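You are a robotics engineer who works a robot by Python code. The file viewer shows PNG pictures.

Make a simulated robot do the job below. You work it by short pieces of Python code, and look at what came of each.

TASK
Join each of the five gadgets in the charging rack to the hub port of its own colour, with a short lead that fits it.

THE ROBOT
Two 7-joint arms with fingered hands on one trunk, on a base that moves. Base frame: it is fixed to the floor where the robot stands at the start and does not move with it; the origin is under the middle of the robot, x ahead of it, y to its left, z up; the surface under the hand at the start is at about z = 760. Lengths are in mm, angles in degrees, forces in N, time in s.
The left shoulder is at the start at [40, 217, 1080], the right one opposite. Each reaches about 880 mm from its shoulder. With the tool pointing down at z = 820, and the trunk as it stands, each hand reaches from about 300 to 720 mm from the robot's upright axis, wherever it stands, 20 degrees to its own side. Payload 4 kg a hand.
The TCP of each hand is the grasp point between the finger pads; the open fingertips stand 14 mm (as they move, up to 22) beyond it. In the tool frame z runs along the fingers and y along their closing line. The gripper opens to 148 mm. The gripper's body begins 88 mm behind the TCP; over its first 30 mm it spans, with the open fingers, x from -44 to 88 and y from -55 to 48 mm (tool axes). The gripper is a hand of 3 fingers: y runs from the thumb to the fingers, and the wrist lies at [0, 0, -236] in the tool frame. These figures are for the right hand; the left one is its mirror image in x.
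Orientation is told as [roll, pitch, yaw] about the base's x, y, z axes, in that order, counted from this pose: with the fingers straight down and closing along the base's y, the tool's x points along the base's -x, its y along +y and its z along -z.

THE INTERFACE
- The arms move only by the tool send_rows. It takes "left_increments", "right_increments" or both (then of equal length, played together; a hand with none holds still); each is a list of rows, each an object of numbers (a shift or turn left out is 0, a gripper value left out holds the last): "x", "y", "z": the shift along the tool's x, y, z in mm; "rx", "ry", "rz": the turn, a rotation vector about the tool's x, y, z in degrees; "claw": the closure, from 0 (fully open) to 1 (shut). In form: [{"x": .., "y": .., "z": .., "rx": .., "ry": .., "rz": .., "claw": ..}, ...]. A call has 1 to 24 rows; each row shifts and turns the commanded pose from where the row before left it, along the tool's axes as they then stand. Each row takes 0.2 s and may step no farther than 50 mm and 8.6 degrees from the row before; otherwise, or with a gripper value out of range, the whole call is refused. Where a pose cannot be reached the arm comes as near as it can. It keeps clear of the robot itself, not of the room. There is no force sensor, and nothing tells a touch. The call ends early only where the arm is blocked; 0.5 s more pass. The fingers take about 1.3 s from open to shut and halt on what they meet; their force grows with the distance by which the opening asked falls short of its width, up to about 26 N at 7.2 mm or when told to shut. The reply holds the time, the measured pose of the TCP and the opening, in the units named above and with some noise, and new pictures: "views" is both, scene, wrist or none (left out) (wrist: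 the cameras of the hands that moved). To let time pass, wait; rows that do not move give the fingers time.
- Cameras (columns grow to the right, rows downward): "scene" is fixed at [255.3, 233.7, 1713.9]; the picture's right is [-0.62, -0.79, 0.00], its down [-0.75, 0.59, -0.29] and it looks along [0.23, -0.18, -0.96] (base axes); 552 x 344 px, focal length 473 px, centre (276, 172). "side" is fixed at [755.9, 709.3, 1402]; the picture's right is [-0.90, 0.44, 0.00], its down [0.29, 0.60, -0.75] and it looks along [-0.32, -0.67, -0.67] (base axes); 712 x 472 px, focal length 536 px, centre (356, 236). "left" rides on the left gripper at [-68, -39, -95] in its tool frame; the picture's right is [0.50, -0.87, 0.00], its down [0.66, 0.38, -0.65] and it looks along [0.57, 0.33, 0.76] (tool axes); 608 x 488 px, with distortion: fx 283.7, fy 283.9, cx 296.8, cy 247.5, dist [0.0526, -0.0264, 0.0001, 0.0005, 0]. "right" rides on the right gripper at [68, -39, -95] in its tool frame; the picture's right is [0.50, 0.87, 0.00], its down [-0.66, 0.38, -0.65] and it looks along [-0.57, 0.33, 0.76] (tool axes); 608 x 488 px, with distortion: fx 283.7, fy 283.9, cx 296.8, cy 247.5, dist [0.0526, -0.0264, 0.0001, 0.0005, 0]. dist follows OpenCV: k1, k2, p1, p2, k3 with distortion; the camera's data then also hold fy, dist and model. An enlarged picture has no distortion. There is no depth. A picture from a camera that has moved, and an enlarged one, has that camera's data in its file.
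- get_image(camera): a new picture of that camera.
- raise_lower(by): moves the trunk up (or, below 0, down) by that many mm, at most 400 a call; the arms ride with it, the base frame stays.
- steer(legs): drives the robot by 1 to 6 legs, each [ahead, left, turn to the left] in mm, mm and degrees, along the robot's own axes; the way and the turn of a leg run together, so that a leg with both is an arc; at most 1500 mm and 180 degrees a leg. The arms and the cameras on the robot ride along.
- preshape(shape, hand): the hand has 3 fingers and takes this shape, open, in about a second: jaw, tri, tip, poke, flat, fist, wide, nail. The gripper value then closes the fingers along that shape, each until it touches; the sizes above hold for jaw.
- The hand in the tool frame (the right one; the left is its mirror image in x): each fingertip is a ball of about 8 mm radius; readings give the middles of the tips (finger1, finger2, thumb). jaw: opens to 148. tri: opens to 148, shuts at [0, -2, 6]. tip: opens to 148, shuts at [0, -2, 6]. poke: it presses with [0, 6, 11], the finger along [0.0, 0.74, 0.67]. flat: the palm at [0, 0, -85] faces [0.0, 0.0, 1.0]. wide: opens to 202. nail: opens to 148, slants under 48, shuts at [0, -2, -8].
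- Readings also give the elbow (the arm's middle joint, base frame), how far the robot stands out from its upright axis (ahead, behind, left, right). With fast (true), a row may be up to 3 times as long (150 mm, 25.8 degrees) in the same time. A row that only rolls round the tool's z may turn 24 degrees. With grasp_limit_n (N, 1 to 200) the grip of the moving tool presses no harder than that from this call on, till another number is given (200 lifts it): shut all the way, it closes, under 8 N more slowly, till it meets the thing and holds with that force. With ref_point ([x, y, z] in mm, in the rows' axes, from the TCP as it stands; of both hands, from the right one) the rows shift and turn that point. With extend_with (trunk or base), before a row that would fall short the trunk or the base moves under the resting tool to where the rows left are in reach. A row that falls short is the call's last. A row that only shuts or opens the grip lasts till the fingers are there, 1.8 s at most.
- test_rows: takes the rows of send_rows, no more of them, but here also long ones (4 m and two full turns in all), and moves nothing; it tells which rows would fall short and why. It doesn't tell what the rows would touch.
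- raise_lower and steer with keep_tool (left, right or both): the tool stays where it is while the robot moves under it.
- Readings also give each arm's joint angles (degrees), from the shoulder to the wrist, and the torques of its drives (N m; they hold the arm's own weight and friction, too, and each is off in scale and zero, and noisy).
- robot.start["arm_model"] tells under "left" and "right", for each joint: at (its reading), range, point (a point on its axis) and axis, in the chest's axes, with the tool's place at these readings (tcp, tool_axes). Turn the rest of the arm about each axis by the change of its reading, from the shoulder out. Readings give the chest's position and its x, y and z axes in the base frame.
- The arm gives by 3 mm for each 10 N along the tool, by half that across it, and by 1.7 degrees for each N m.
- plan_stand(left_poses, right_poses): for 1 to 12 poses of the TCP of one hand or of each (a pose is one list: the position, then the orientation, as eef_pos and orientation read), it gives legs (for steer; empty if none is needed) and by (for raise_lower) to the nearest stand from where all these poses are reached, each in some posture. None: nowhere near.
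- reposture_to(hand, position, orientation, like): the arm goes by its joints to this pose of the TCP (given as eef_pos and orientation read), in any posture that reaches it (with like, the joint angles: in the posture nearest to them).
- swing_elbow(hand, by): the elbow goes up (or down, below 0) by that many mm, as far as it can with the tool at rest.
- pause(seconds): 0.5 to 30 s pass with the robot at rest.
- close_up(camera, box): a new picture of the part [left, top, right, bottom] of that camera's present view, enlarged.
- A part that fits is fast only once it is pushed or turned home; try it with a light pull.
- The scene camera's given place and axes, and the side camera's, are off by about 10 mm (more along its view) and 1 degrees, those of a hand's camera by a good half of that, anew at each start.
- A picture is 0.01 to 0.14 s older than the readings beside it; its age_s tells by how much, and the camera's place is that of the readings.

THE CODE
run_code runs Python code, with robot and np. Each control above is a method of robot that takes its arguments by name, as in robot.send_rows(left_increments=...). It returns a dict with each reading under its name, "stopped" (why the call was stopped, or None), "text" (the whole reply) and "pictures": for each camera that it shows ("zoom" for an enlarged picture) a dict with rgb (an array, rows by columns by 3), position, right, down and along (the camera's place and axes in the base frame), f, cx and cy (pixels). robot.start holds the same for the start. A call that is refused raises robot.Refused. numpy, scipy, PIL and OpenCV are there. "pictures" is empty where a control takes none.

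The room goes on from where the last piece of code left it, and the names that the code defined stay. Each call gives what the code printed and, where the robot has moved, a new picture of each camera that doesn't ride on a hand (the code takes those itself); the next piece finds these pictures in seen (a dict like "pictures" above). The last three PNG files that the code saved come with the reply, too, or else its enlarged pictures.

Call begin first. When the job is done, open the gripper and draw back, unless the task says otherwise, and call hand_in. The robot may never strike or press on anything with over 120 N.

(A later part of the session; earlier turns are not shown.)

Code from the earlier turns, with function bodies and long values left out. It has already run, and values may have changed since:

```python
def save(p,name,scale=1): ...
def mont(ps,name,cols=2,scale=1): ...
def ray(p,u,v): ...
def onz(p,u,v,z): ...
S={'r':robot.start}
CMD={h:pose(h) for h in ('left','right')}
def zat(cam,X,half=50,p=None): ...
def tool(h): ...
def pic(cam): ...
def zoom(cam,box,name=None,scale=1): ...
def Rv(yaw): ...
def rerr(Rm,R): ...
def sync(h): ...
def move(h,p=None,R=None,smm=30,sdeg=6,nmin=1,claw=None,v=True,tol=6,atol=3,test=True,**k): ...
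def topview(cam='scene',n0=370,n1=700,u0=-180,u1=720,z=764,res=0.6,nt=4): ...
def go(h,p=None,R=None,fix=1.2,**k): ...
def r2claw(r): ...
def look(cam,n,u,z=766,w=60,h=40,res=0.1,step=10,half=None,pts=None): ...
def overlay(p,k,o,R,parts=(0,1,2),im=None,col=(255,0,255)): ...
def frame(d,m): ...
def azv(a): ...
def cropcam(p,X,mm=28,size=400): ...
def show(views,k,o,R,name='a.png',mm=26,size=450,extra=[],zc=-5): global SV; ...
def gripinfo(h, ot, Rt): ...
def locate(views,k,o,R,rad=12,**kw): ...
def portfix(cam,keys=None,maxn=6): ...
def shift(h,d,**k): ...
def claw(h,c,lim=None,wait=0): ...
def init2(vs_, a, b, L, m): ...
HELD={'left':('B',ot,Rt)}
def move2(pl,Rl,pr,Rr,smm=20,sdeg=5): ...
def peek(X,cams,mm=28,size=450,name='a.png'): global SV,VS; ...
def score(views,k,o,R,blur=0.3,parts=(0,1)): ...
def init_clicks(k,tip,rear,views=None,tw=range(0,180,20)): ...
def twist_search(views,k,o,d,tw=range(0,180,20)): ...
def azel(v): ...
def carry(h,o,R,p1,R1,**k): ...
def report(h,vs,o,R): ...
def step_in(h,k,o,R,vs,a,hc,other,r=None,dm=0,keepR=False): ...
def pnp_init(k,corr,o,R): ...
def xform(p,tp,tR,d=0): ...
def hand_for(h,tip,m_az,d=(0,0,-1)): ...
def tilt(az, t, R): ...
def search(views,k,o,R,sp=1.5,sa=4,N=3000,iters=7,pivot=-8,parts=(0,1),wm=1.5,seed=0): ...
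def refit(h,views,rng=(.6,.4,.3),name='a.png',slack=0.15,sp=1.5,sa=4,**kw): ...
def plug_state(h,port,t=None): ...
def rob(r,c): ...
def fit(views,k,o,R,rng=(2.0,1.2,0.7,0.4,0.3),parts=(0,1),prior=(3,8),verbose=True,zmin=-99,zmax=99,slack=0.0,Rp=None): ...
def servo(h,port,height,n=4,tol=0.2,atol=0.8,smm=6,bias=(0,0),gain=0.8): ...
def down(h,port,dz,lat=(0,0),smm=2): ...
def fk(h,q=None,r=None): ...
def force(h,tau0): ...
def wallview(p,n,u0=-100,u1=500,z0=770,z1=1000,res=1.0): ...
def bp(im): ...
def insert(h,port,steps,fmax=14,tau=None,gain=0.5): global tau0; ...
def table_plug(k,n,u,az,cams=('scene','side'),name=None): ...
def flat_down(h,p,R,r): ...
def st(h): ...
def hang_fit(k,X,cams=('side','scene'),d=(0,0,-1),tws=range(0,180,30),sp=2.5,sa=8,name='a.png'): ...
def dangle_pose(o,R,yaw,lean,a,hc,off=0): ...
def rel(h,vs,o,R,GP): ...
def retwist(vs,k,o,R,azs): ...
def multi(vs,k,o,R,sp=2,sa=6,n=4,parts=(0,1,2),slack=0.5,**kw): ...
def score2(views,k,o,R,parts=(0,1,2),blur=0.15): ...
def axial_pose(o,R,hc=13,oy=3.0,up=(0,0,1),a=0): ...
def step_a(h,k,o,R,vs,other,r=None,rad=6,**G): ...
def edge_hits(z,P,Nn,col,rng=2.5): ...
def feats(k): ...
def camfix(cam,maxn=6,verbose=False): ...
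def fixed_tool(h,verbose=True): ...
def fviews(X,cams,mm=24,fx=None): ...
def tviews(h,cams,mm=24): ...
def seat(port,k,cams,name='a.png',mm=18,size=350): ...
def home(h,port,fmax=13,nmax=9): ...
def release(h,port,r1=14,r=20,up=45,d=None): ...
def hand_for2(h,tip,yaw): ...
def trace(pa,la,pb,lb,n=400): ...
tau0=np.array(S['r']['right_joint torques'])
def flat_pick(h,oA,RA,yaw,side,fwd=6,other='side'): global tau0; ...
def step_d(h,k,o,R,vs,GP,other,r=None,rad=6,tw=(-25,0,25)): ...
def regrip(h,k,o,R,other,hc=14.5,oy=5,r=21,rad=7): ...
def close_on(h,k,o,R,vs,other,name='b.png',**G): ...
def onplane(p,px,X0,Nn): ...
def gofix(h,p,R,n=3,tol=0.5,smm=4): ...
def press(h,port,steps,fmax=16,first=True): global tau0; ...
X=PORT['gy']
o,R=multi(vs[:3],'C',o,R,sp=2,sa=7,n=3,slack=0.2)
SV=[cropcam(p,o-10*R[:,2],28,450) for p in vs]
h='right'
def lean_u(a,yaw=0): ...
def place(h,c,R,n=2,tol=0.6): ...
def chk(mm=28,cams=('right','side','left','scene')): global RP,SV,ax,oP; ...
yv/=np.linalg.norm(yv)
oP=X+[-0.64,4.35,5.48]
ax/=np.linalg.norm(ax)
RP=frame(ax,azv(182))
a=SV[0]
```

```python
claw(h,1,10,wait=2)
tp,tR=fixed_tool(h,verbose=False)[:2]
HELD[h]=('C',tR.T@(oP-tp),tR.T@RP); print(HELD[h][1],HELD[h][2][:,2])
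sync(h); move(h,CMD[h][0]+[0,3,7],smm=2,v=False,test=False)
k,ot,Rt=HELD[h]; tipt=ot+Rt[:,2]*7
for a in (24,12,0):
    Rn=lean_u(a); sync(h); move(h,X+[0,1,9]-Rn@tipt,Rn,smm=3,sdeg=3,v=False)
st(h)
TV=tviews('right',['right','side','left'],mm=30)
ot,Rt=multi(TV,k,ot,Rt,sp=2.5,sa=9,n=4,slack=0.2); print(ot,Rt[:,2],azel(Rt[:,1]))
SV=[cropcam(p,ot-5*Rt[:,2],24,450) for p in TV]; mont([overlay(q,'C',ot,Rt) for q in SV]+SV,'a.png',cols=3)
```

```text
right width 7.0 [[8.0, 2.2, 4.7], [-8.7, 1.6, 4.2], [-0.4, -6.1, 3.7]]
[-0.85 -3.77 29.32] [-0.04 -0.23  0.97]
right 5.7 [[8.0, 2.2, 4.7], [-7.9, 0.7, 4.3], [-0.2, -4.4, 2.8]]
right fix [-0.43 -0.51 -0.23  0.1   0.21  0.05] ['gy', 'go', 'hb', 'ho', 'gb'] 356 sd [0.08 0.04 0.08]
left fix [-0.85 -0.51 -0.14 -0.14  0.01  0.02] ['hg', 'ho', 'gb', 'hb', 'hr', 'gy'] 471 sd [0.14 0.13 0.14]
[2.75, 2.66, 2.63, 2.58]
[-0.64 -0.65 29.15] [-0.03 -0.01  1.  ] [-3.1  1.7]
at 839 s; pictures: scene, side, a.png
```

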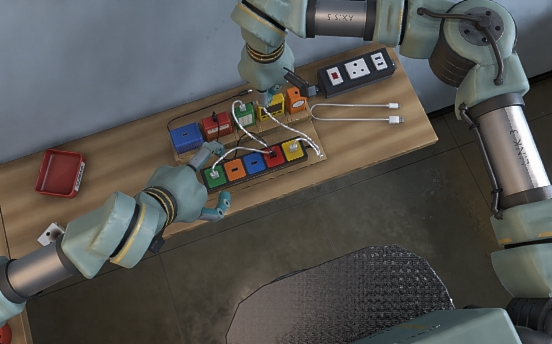

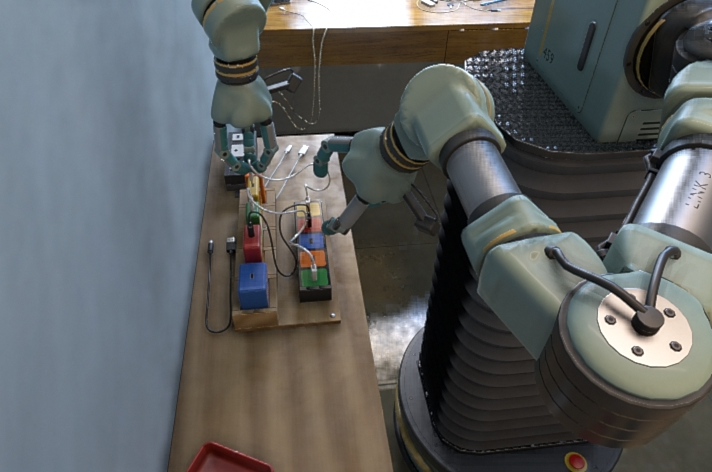

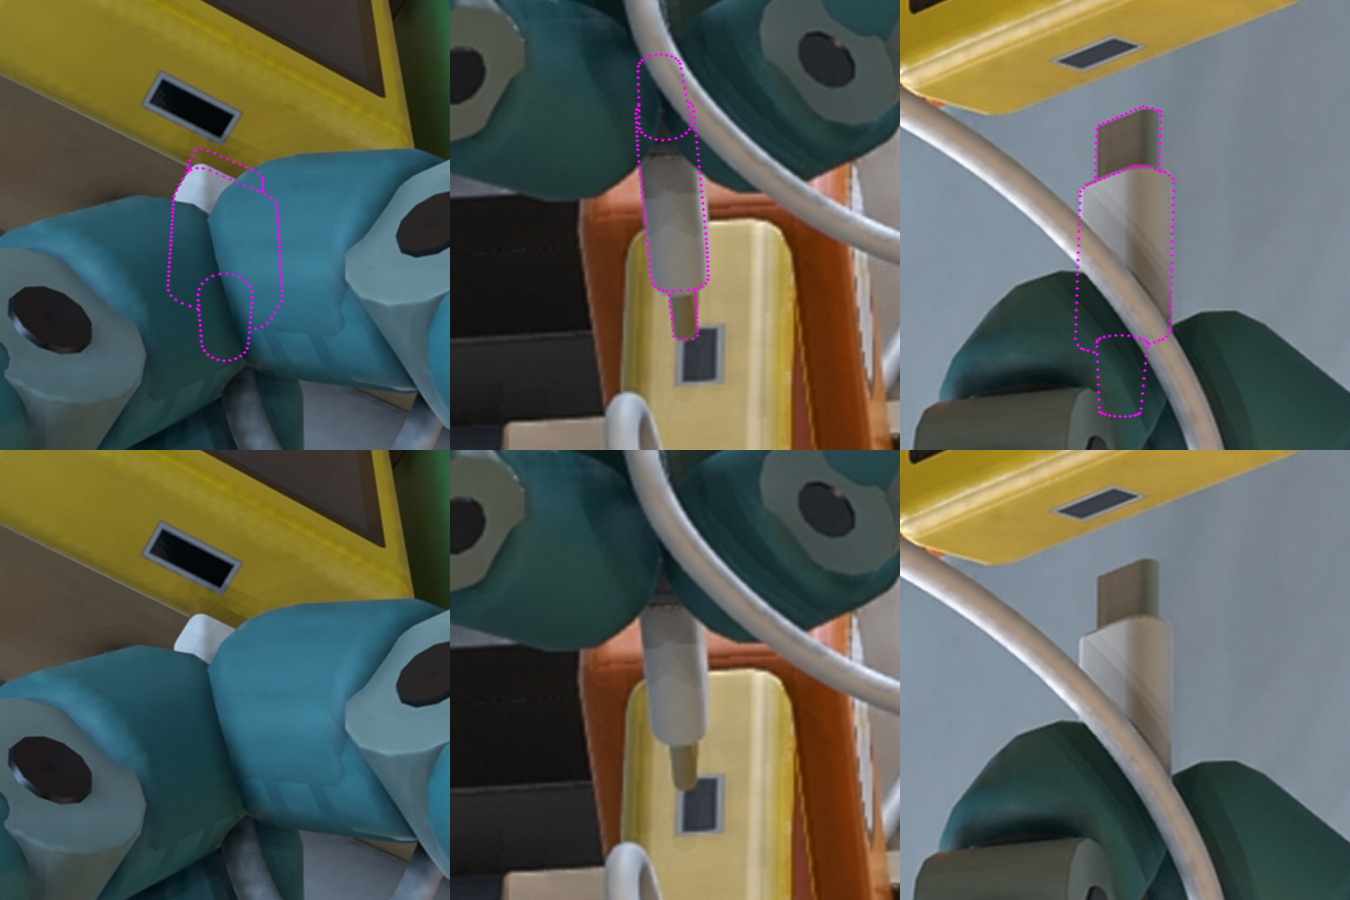

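```python
HELD[h]=('C',ot,Rt)
servo('right','gy',4,n=3)
TV=tviews('right',['right','side','left'],mm=26); refit('right',TV,sp=0,prior=(0.5,2),parts=(0,1),name=None)
k,ot,Rt=HELD['right']; show(TV,k,ot,Rt,mm=18,size=450,zc=-3); st(h)
```

```text
tip-port [-0.16  5.1   8.69] ang [-0.56 -1.7   2.98]
 tip-port [-0.12  0.09  3.93] ang [0.03 0.24 0.01]
right fix [-0.01 -1.07 -1.1   0.1   0.2   0.01] ['gy', 'go', 'hb', 'ho', 'gb'] 333 sd [0.09 0.06 0.11]
left fix [-0.88 -0.37 -0.09 -0.15  0.01  0.02] ['hg', 'ho', 'gb', 'hb', 'hr', 'gy'] 471 sd [0.14 0.12 0.14]
fit n [26, 60, 69] inl [0.81, 0.58, 0.62] sd [0.1  0.08 0.14 0.76 0.52 0.97] moved [ 0.16  0.01 -0.12] [ 0.79 -0.01  1.75] ('off', [[-0.1, 0.0, 0.0], [-0.0, -0.0, -0.1]])
right held [-0.48 -0.64 29.04] axis [-0.03 -0.03  1.  ] m [-1.3  1.7] tip [-0.69 -0.82 36.03]
right 5.7 [[8.0, 2.2, 4.7], [-7.9, 0.7, 4.3], [-0.2, -4.4, 2.8]]
at 840 s; pictures: scene, side, a.png
```

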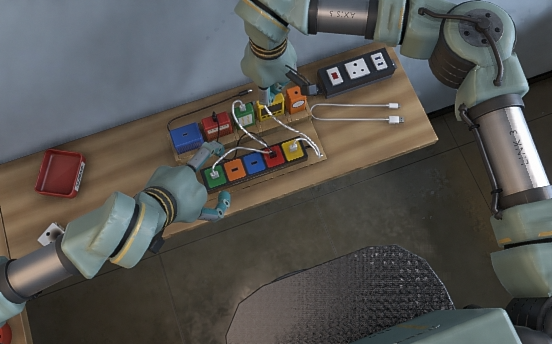

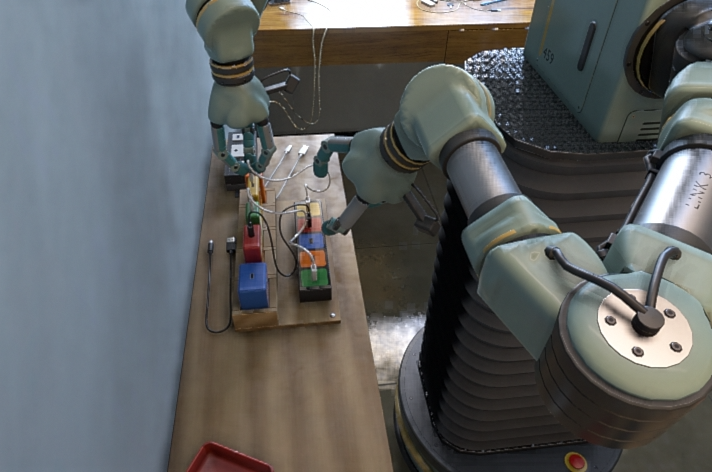

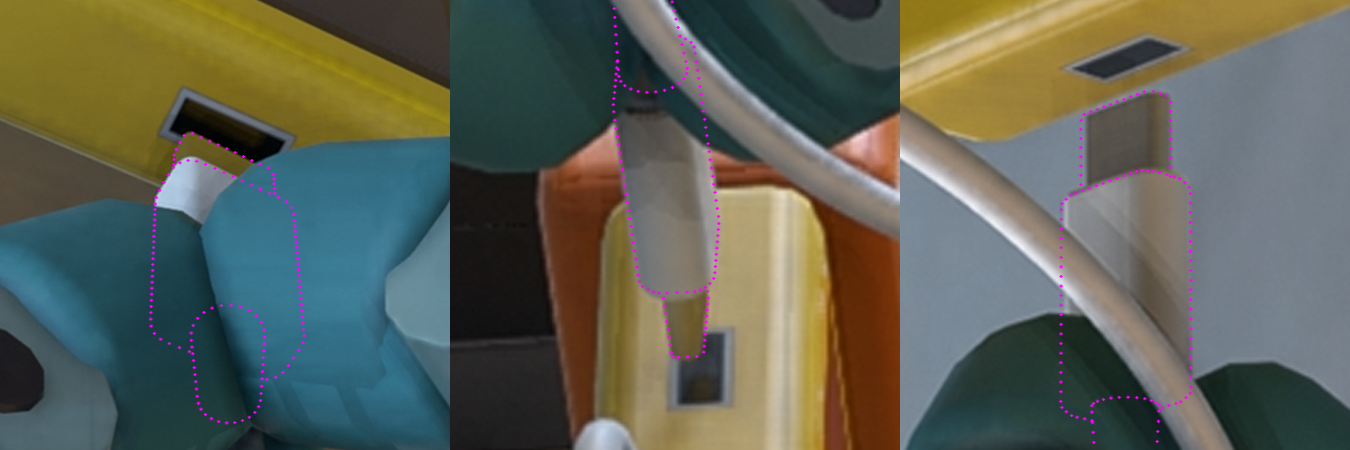

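```python
servo('right','gy',1.8,n=4,tol=0.3)
insert('right','gy',[1.5,1.5,1.5,1.5,1.5,1.5],fmax=6)
TV=tviews('right',['right','side','left'],mm=24); k,ot,Rt=HELD['right']; show(TV,k,ot,Rt,mm=18,size=450,zc=-3); st(h)
```

```text
tip-port [-0.3   0.01  4.07] ang [-0.81  0.28 -1.72]
 tip-port [0.3  1.11 1.72] ang [ 0.11  0.08 -0.2 ]
 tip-port [0.78 0.33 2.09] ang [ 0.16  0.06 -0.17]
 tip-port [ 0.64 -0.55  1.89] ang [ 0.17  0.09 -0.21]
 tip-port [-0.53  0.09  1.94] ang [ 0.02 -0.07 -0.24]
down 1.5 tip-port [-0.51  0.1   1.72] ang [ 0.09 -0.03 -0.22] 5.5
   F [-0. -0. -0.]
down 1.5 tip-port [ 0.17 -0.58 -0.34] ang [ 0.14  0.1  -0.21] 6.1
   F [0.44 0.55 0.72]
down 1.5 tip-port [ 0.11 -0.23 -0.29] ang [ 0.13  0.11 -0.23] 6.1
   F [-0.27 -0.54  2.25]
down 1.5 tip-port [ 0.17 -0.12 -1.36] ang [ 0.18  0.06 -0.21] 6.2
   F [-0.32 -1.14  4.13]
down 1.5 tip-port [ 0.3  -0.37 -1.65] ang [ 0.18  0.02 -0.24] 6.2
   F [-0.13 -1.32  5.63]
down 1.5 tip-port [ 0.33 -0.35 -1.65] ang [ 0.1  -0.06 -0.25] 6.2
   F [-0.51 -1.63  6.7 ]
right fix [ 0.81 -0.76 -0.11  0.12  0.09 -0.  ] ['gy', 'go', 'hr', 'hb', 'ho', 'gb'] 352 sd [0.1  0.06 0.12]
left fix [-0.85 -0.29 -0.11 -0.16  0.    0.01] ['hg', 'ho', 'gb', 'hb', 'hr', 'gy'] 454 sd [0.14 0.12 0.14]
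right 6.2 [[8.0, 2.2, 4.7], [-7.9, 0.7, 4.3], [-0.2, -4.4, 2.8]]
at 845 s; pictures: scene, side, a.png
```

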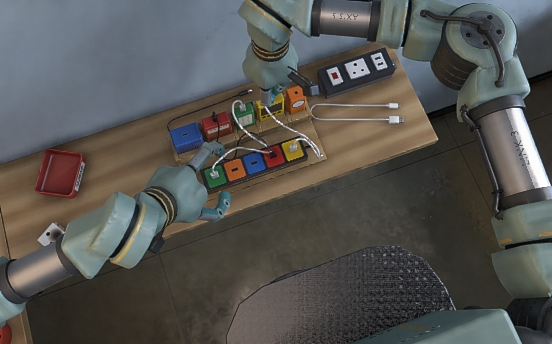

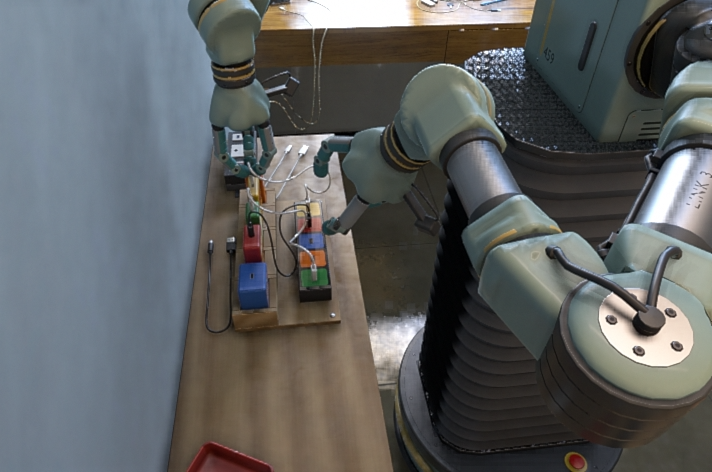

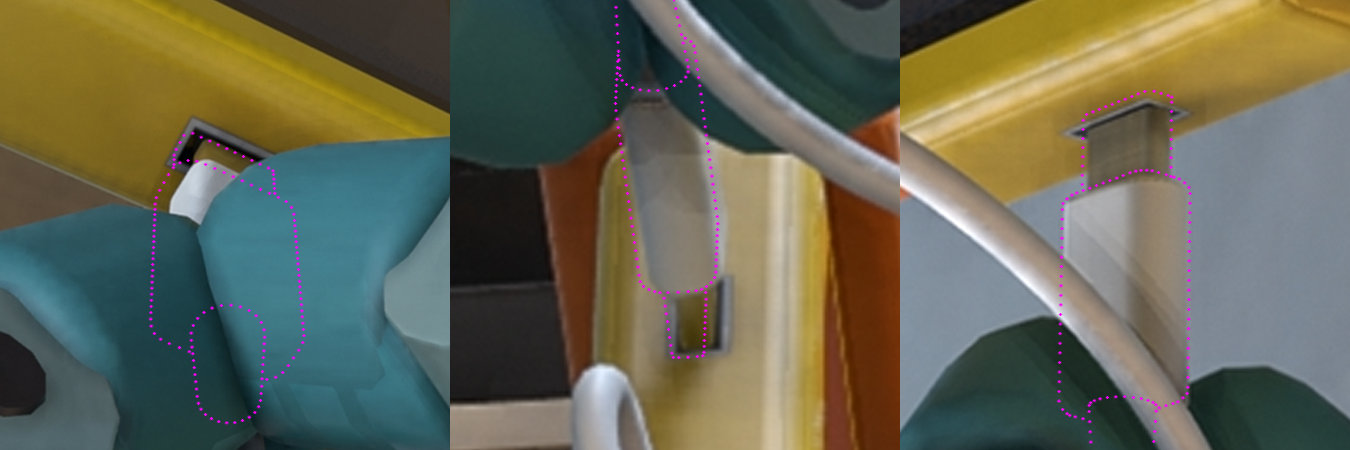

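```python
claw(h,1,14,wait=2)
def push(h,port,n,bias=(0,0),dz=2.0,fmax=20,stop=None):
    e=plug_state(h,port)[0]; z0=e[2]
    for i in range(n):
        lat=np.clip((np.array(bias)-e[:2])*0.5,-0.5,0.5); zp=e[2]
        e=down(h,port,dz,lat=lat); F=force(h,tau0); print('   F',F,S['r'][h+'_fingertips'])
        if F[2]>fmax or (stop is not None and e[2]<stop): break
    return e
push(h,'gy',3,bias=(-0.4,0),fmax=13,stop=-6)
TV=tviews('right',['right','side','left'],mm=24); k,ot,Rt=HELD['right']; show(TV,k,ot,Rt,mm=18,size=450,zc=-3); st(h)
```

```text
right width 5.6 [[8.2, 0.6, 3.8], [-6.2, 0.9, 3.6], [0.6, -3.8, 1.9]]
down 2.0 tip-port [ 0.24 -0.93 -2.33] ang [ 0.01 -0.19 -0.34] 5.7
   F [-0.4  -3.39 10.09] [[8.2, 0.6, 3.8], [-6.2, 0.9, 3.6], [0.3, -3.5, 1.7]]
down 2.0 tip-port [ 0.42 -1.28 -2.77] ang [ 0.04 -0.2  -0.38] 5.8
   F [-0.82 -4.82 12.48] [[8.2, 0.6, 3.8], [-6.2, 0.9, 3.6], [0.3, -3.5, 1.7]]
down 2.0 tip-port [ 0.03  0.28 -7.9 ] ang [-0.14 -0.19 -0.31] 5.7
   F [-0.23 -3.3   7.7 ] [[8.2, 0.6, 3.8], [-6.2, 0.9, 3.6], [0.3, -3.5, 1.7]]
right fix [-0.22  0.89 -0.56  0.05  0.08 -0.  ] ['gy', 'go', 'hr', 'hb', 'ho', 'gb'] 329 sd [0.09 0.06 0.12]
left fix [-0.6   0.4   0.35 -0.07  0.05 -0.  ] ['hg', 'ho', 'gb', 'hb', 'hr', 'gy'] 443 sd [0.14 0.13 0.14]
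right 5.7 [[8.2, 0.6, 3.8], [-6.2, 0.9, 3.6], [0.3, -3.5, 1.7]]
at 848 s; pictures: scene, side, a.png
```

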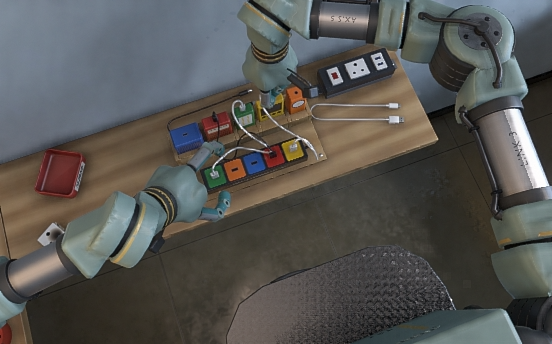

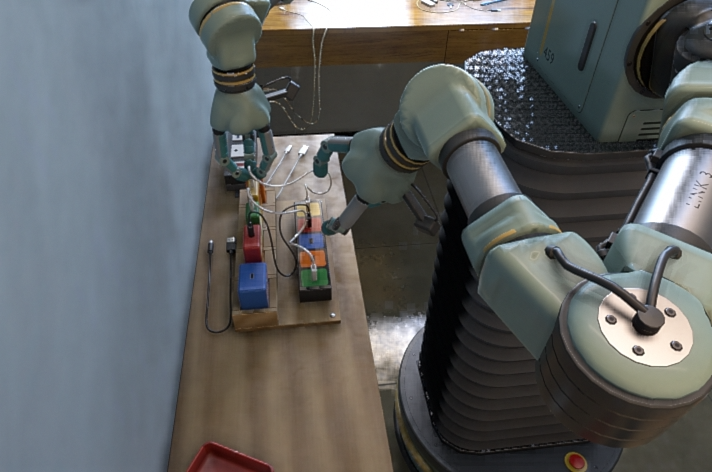

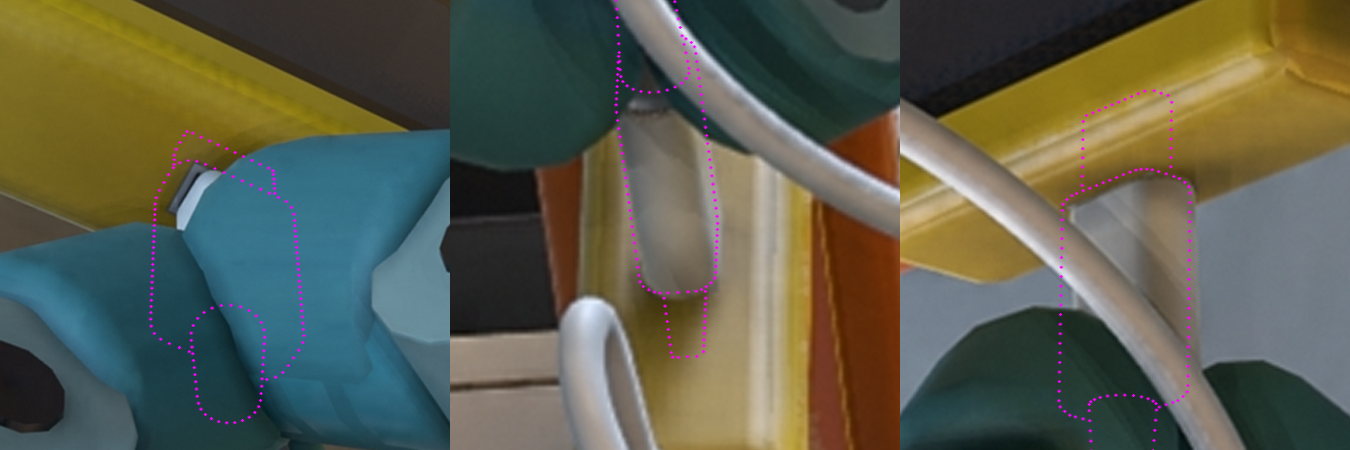

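```python
push(h,'gy',1,bias=(-0.4,1.0),fmax=13)
release('right','gy',r1=15,r=21,up=45,d=(0,-15,0))
seat('gy','C',['right','side','left'],mm=18)
```

```text
down 2.0 tip-port [-0.63  0.22 -7.9 ] ang [-0.15 -0.4  -0.31] 5.7
   F [ 0.38 -4.02  9.63] [[8.2, 0.6, 3.8], [-6.2, 0.9, 3.6], [0.3, -3.5, 1.7]]
[ 1.18 -2.75  4.25]
right width 13.8 [[13.1, 6.7, 5.9], [-13.9, 8.0, 6.0], [-0.4, -14.6, 5.7]]
right width 25.3 [[17.9, 10.1, 6.0], [-18.2, 9.7, 6.1], [0.0, -21.2, 5.6]]
right fix [-0.24  0.28  1.23  0.11  0.   -0.02] ['go', 'hr', 'hb', 'ho'] 326 sd [0.16 0.1  0.18]
left fix [-0.78  0.41  0.39 -0.09  0.03 -0.01] ['hg', 'ho', 'gb', 'hb', 'hr', 'hy'] 484 sd [0.16 0.12 0.14]
at 854 s; pictures: scene, side, a.png
```

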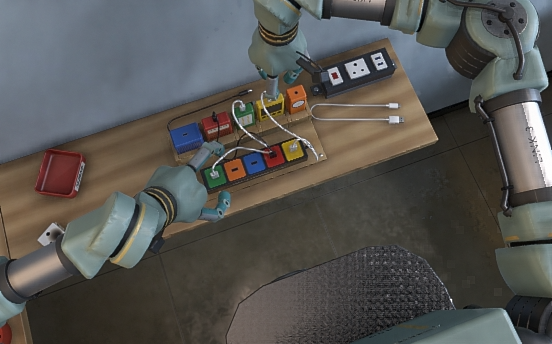

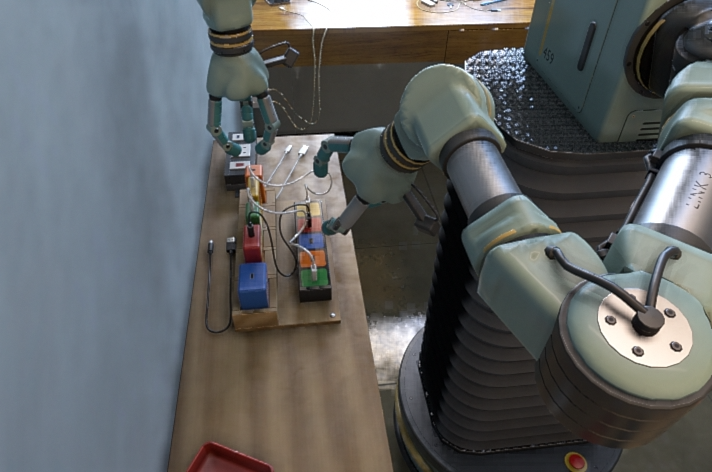

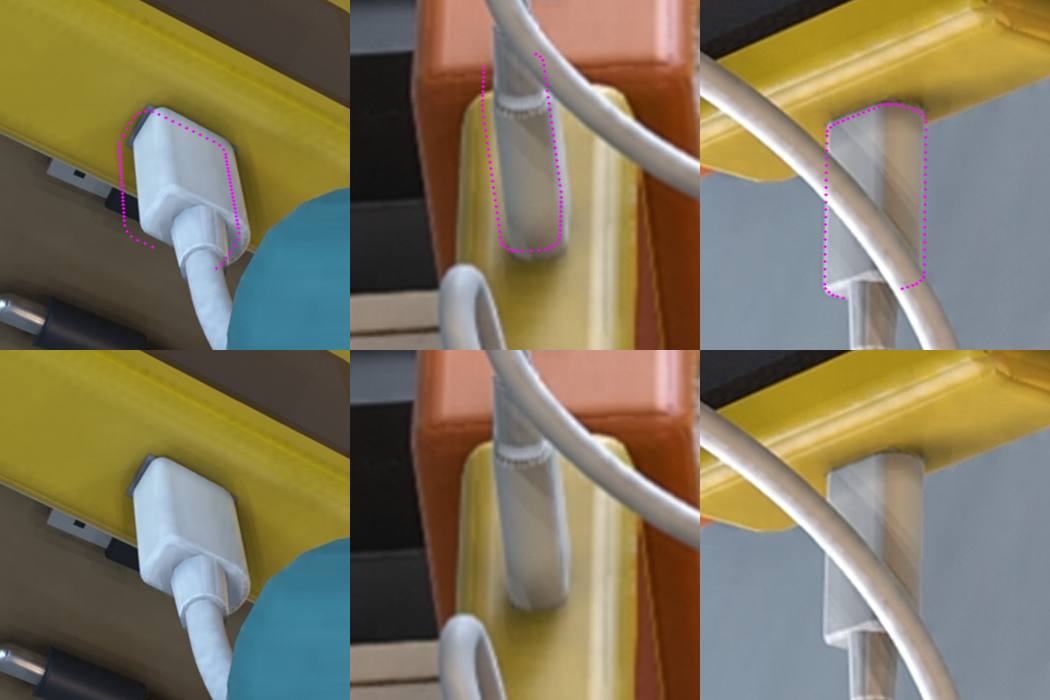

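```python
go('right',(520,110,1010),lean_u(-5),smm=15)
go('right',(430,-120,1020),Rv(20))
go('left',(430,560,1000),Rv(120))
save(topview('scene',n0=380,n1=700,u0=-160,u1=720,res=0.6),'a.png')
save(zat('side',(600,330,790),half=130),'b.png',1.5)
```

```text
right at [ 520.4   109.95 1010.06] err [ 0.4  -0.05  0.06] [-0.18 -0.04  0.18] j [101.0, 29.9, -92.1, 93.5, -112.4, 107.1, 119.5]
right at [ 429.7  -119.24 1019.78] err [-0.3   0.76 -0.22] [ 0.33  0.07 -0.06] j [112.5, 63.6, -102.3, 111.5, -115.6, 114.6, 79.4]
left at [431.12 558.68 998.68] err [ 1.12 -1.32 -1.32] [ 0.16 -0.26 -0.17] j [103.5, 62.7, -94.1, 113.6, -120.5, 116.2, 42.2]
at 864 s; pictures: scene, side, a.png, b.png
```

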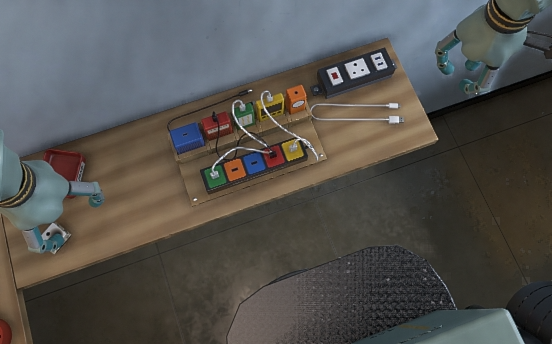

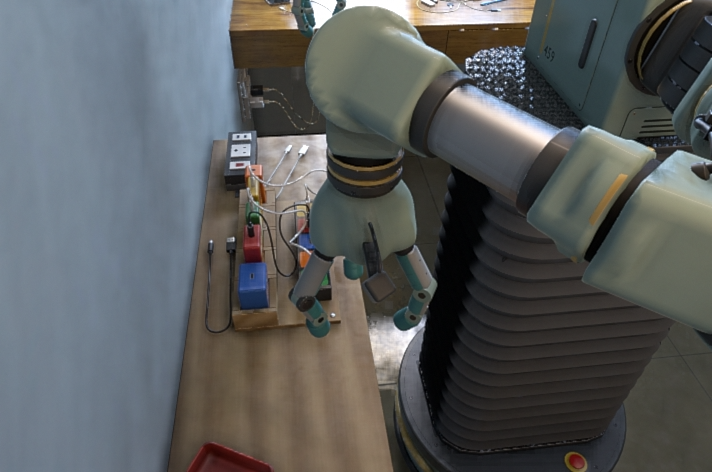

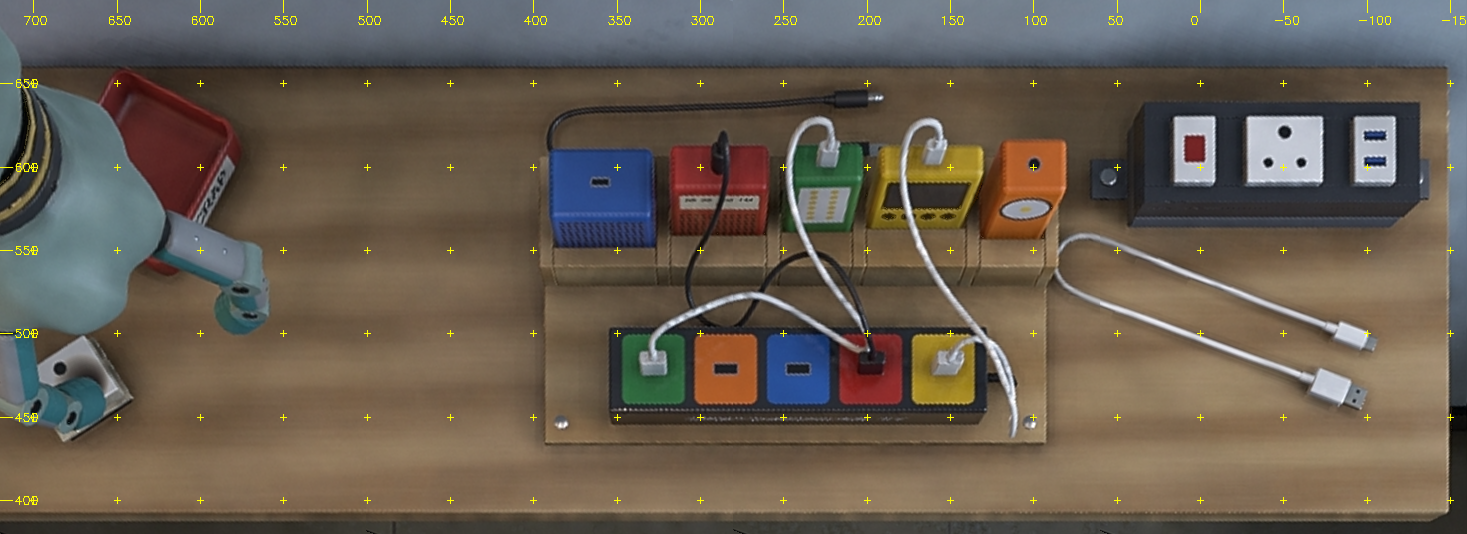

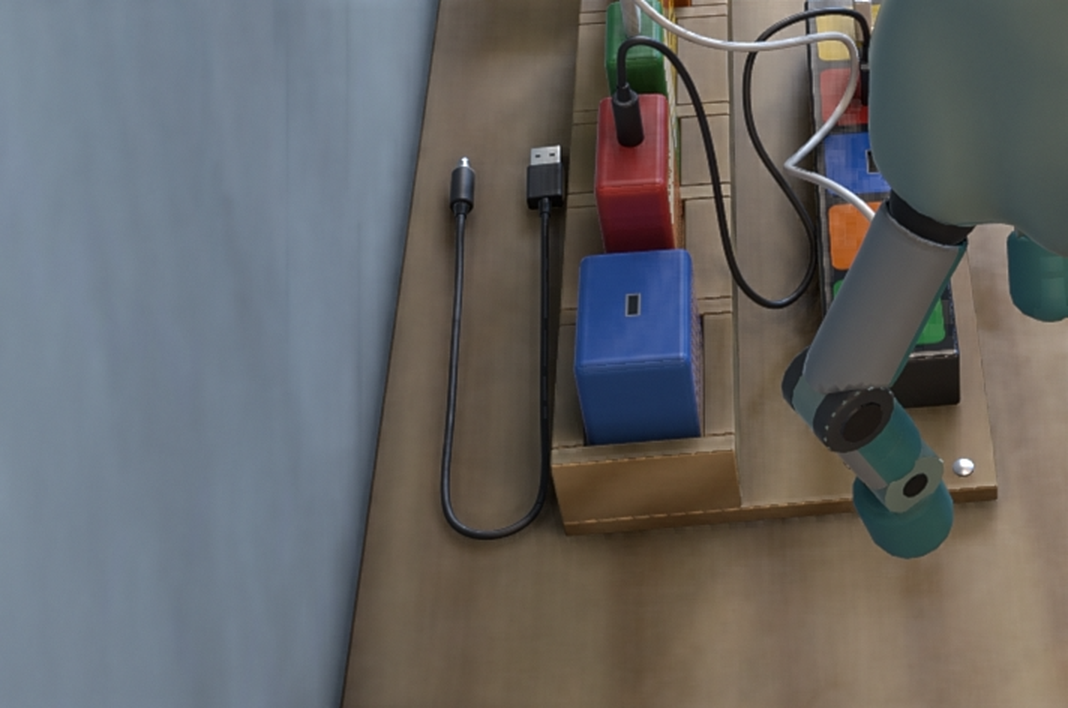

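```python
h='left'
claw(h,0,20)
go(h,(540,450,930),Rv(155))
a=look('side',615,380,z=762,w=120,h=100,res=0.2); b=look('left',615,380,z=762,w=120,h=100,res=0.2)
mont([a,b],'a.png'); save(pic('left'),'b.png')
```

```text
left width 147.5 [[-70.8, 40.1, 6.0], [70.7, 40.7, 5.9], [-0.3, -81.5, 6.6]]
left at [539.63 451.54 929.25] err [-0.37  1.54 -0.75] [-0.04 -0.13 -0.21] j [89.3, 39.6, -88.7, 92.0, -126.6, 110.3, 81.5]
at 868 s; pictures: scene, side, a.png, b.png
```

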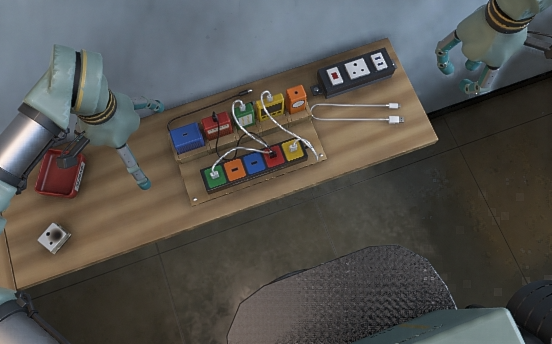

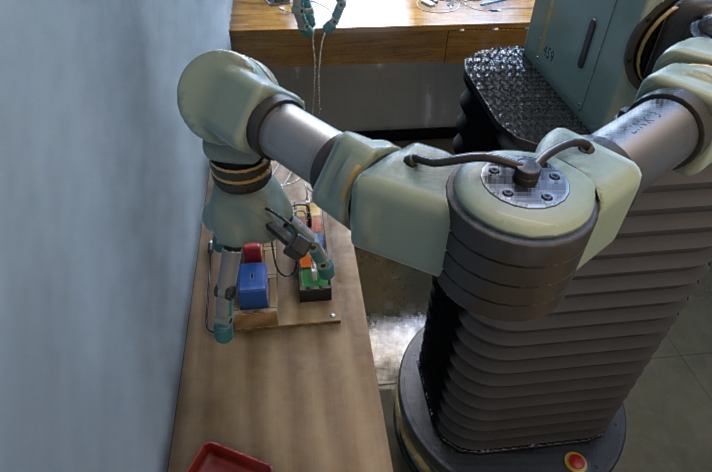

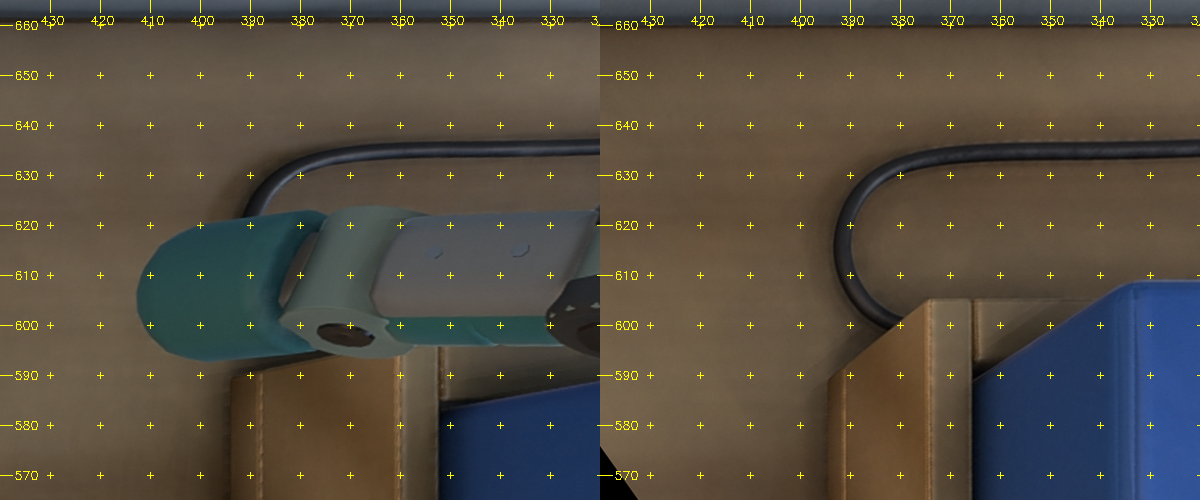

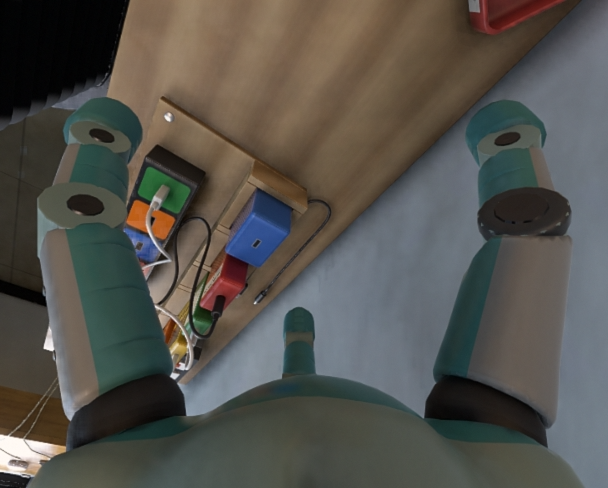

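```python
ps=pic('side'); pc=pic('scene'); print(ps['position'],pc['position'])
p_,axs,pts=fk('left'); print(pts[4:],axs[4:])
W=tool('left')[0]+[0,0,236]
def near(p,px,W):
    o,d=ray(p,*px); return o+d*((W-o)@d)
for px in [(177,90),(180,75),(182,110),(203,215)]: print(px,near(ps,px,W if px[1]<200 else W-[0,0,130]))
for px in [(53,45),(80,47),(88,55),(88,110)]: print('scene',px,near(pc,px,W))
# wall: foot of the wall at the far corner / table edge
print(onz(ps,214,141,760.4),onz(ps,168,470,760.4))
save(zoom('side',[150,20,330,140]),'a.png')
```

```text
[ 484.38  905.81 1401.03] [ 175.08  302.67 1718.82]
[[ 418.74  600.11 1165.66]
 [ 533.91  450.37 1168.4 ]
 [ 534.39  450.55 1113.4 ]] [[-0.61  0.79 -0.01]
 [ 0.24  0.83  0.5 ]
 [-0.01 -0.    1.  ]]
(177, 90) [ 583.45  454.3  1179.19]
(180, 75) [ 579.42  448.32 1190.17]
(182, 110) [ 581.37  461.56 1163.55]
(203, 215) [ 584.4   457.92 1039.73]
scene (53, 45) [ 575.86  455.6  1194.1 ]
scene (80, 47) [ 570.24  427.07 1182.12]
scene (88, 55) [ 561.11  421.9  1173.99]
scene (88, 110) [ 502.59  447.92 1143.26]
[ 660.22 -145.43  760.4 ] [661.12 591.56 760.4 ]
at 868 s; pictures: a.png
```

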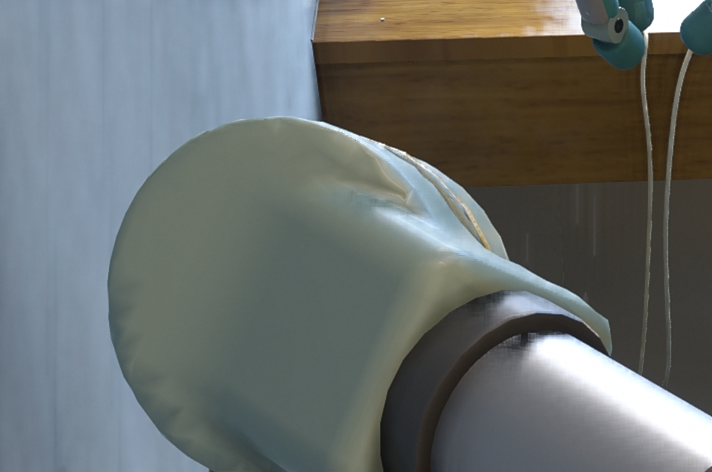

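```python
h='left'
F2=np.array([70.7,40.7,6.0])
RH=tilt(125,3,Rv(155))
def tipto(h,Ft,P,R,**k): go(h,np.array(P,float)-R@Ft,R,**k); t=tool(h); return t[0]+t[1]@Ft
print(tipto(h,F2,(616,374,860),RH,smm=20))
print(tipto(h,F2,(616,374,790),RH,smm=10))
mont([zat('left',(616,380,775),half=90),zat('scene',(616,390,790),half=60),zat('side',(616,390,790),half=80)],'a.png',cols=3,scale=0.8)
```

```text
left at [569.77 438.93 870.83] err [ 0.4  -1.49  0.57] [ 0.05  0.09 -0.37] j [84.5, 32.5, -91.3, 79.9, -128.2, 106.4, 78.6]
[615.95 372.22 860.44]
left at [569.44 439.08 802.19] err [ 0.07 -1.34  1.93] [-0.07 -0.22 -0.04] j [77.0, 31.1, -90.9, 76.3, -130.3, 99.2, 80.8]
[616.06 372.61 792.19]
at 875 s; pictures: scene, side, a.png
```

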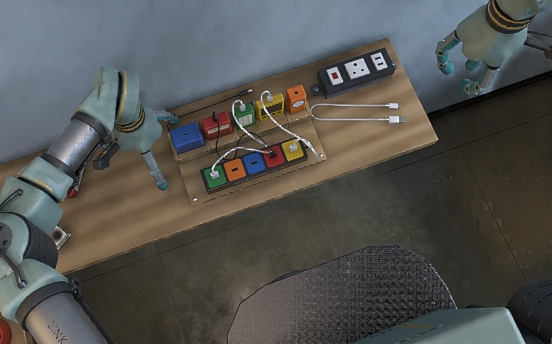

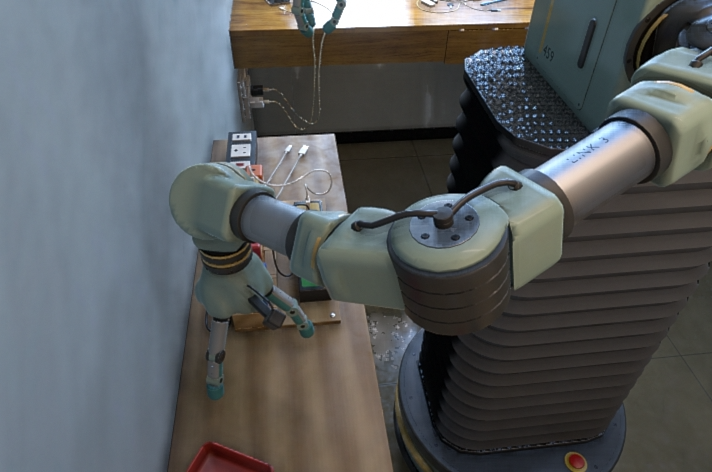

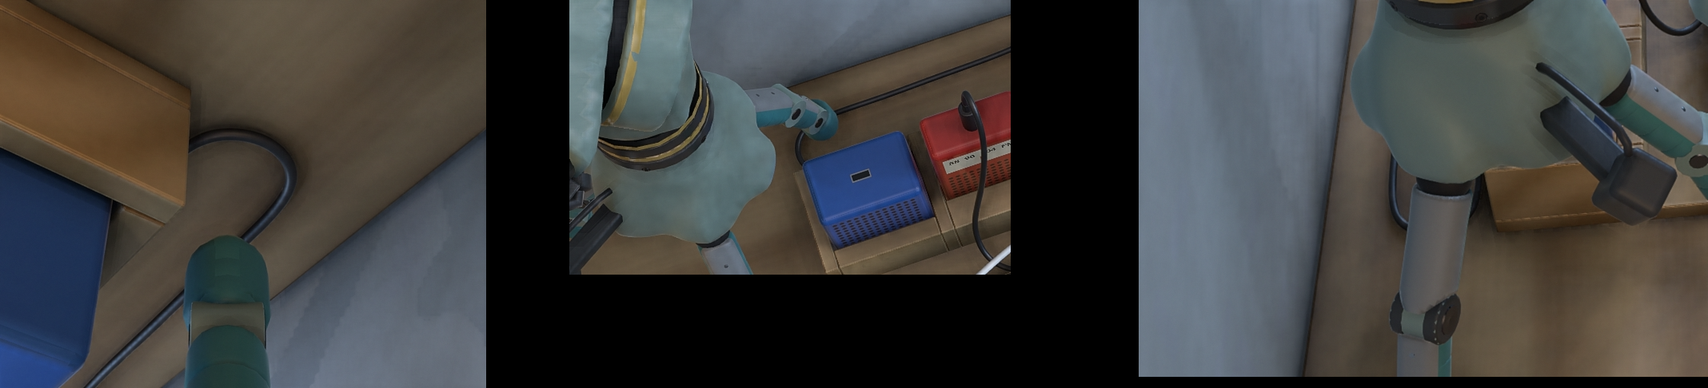

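```python
sync(h); tau0=None
for z in (778,773,770.5,768.5,767):
    move(h,np.array([616,374,z])-RH@F2,RH,smm=4,v=False,test=False)
    if tau0 is None: tau0=np.array(S['r'][h+'_joint torques'])
    t=tool(h); F=force(h,tau0); print(t[0]+t[1]@F2,F,S['r'][h+'_fingertips'][1])
    if F[2]>1.5: break
save(zat('left',(616,380,765),half=70),'a.png')
```

```text
[615.48 374.41 776.2 ] [-0. -0. -0.] [70.7, 40.7, 5.9]
[616.69 376.68 770.66] [ 0.38  0.14 -0.33] [70.7, 40.7, 5.9]
[615.83 374.39 769.45] [ 0.16  0.02 -0.27] [70.7, 40.7, 5.9]
[615.25 375.93 768.36] [ 0.39 -0.51 -0.43] [70.7, 40.7, 5.9]
[615.55 375.42 766.55] [ 0.36 -0.14  2.04] [70.7, 40.7, 5.9]
at 878 s; pictures: scene, side, a.png
```

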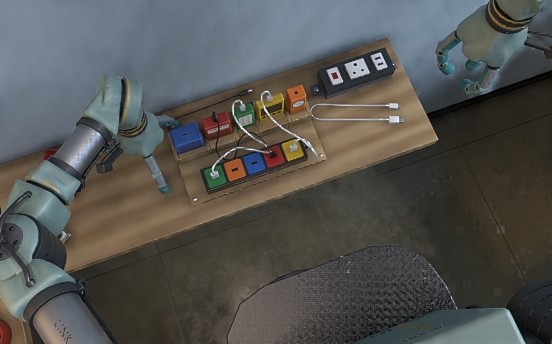

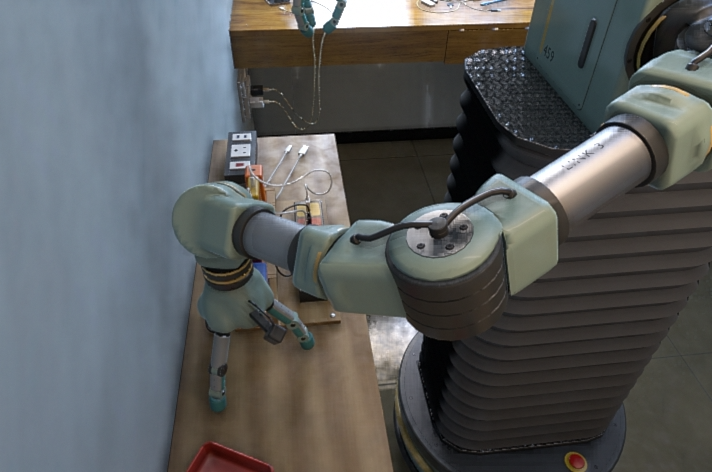

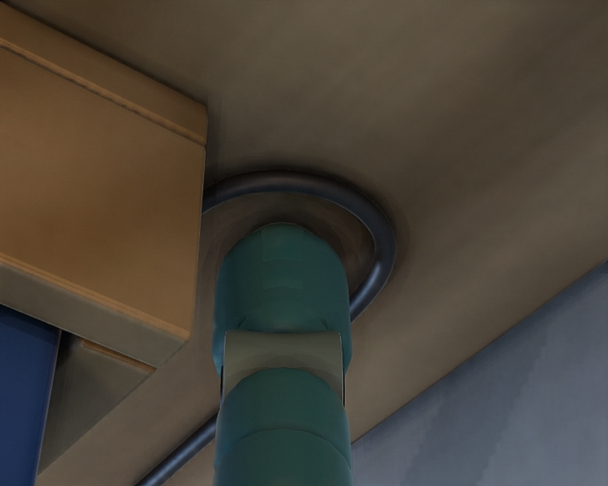

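```python
def drag(h,Ft,P,R,smm=5):
    sync(h); move(h,np.array(P,float)-R@Ft,R,smm=smm,sdeg=3,v=False); t=tool(h); print(t[0]+t[1]@Ft,force(h,tau0))
drag(h,F2,(616,395,768),RH); drag(h,F2,(615,415,768),RH)
mont([zat('left',(616,400,765),half=120),zat('scene',(616,330,765),half=90)],'a.png')
```

```text
[615.84 394.21 767.2 ] [ 1.19 -1.32 -0.43]
[615.82 415.43 767.13] [ 0.8  -0.33 -0.8 ]
at 883 s; pictures: scene, side, a.png
```

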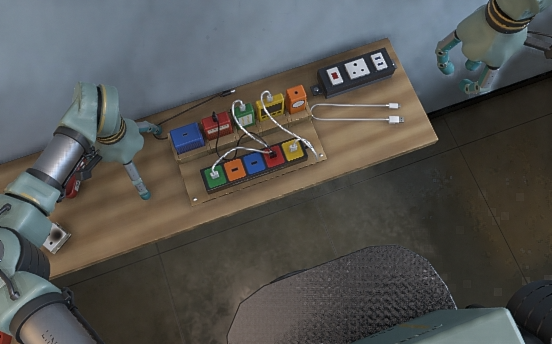

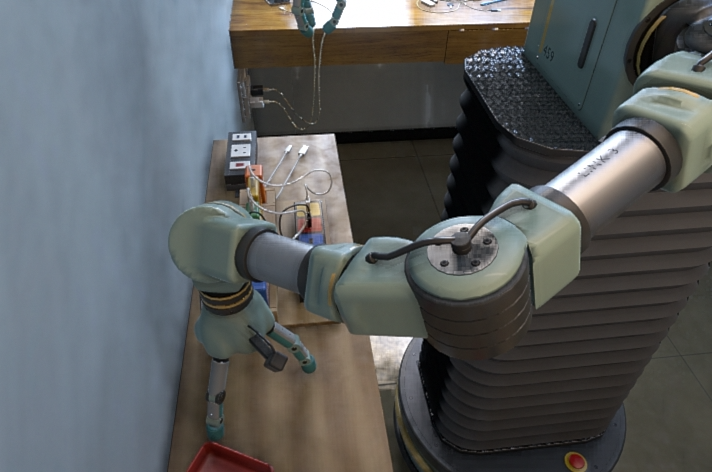

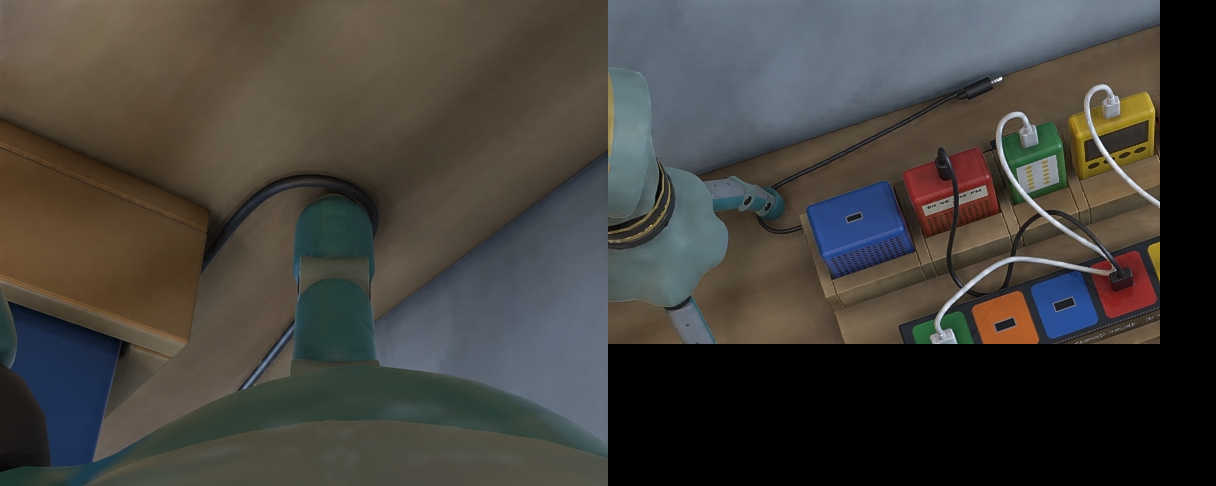

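```python
a=zat('scene',(655,235,762),half=46); b=zat('side',(655,235,762),half=60); c=zat('right',(655,235,762),half=60)
mont([a,b,c],'a.png',cols=3)
save(look('scene',635,260,z=765,w=160,h=90,res=0.15),'b.png')
save(zoom('side',[195,100,275,160]),'c.png')
```

```text
at 889 s; pictures: b.png, c.png
```

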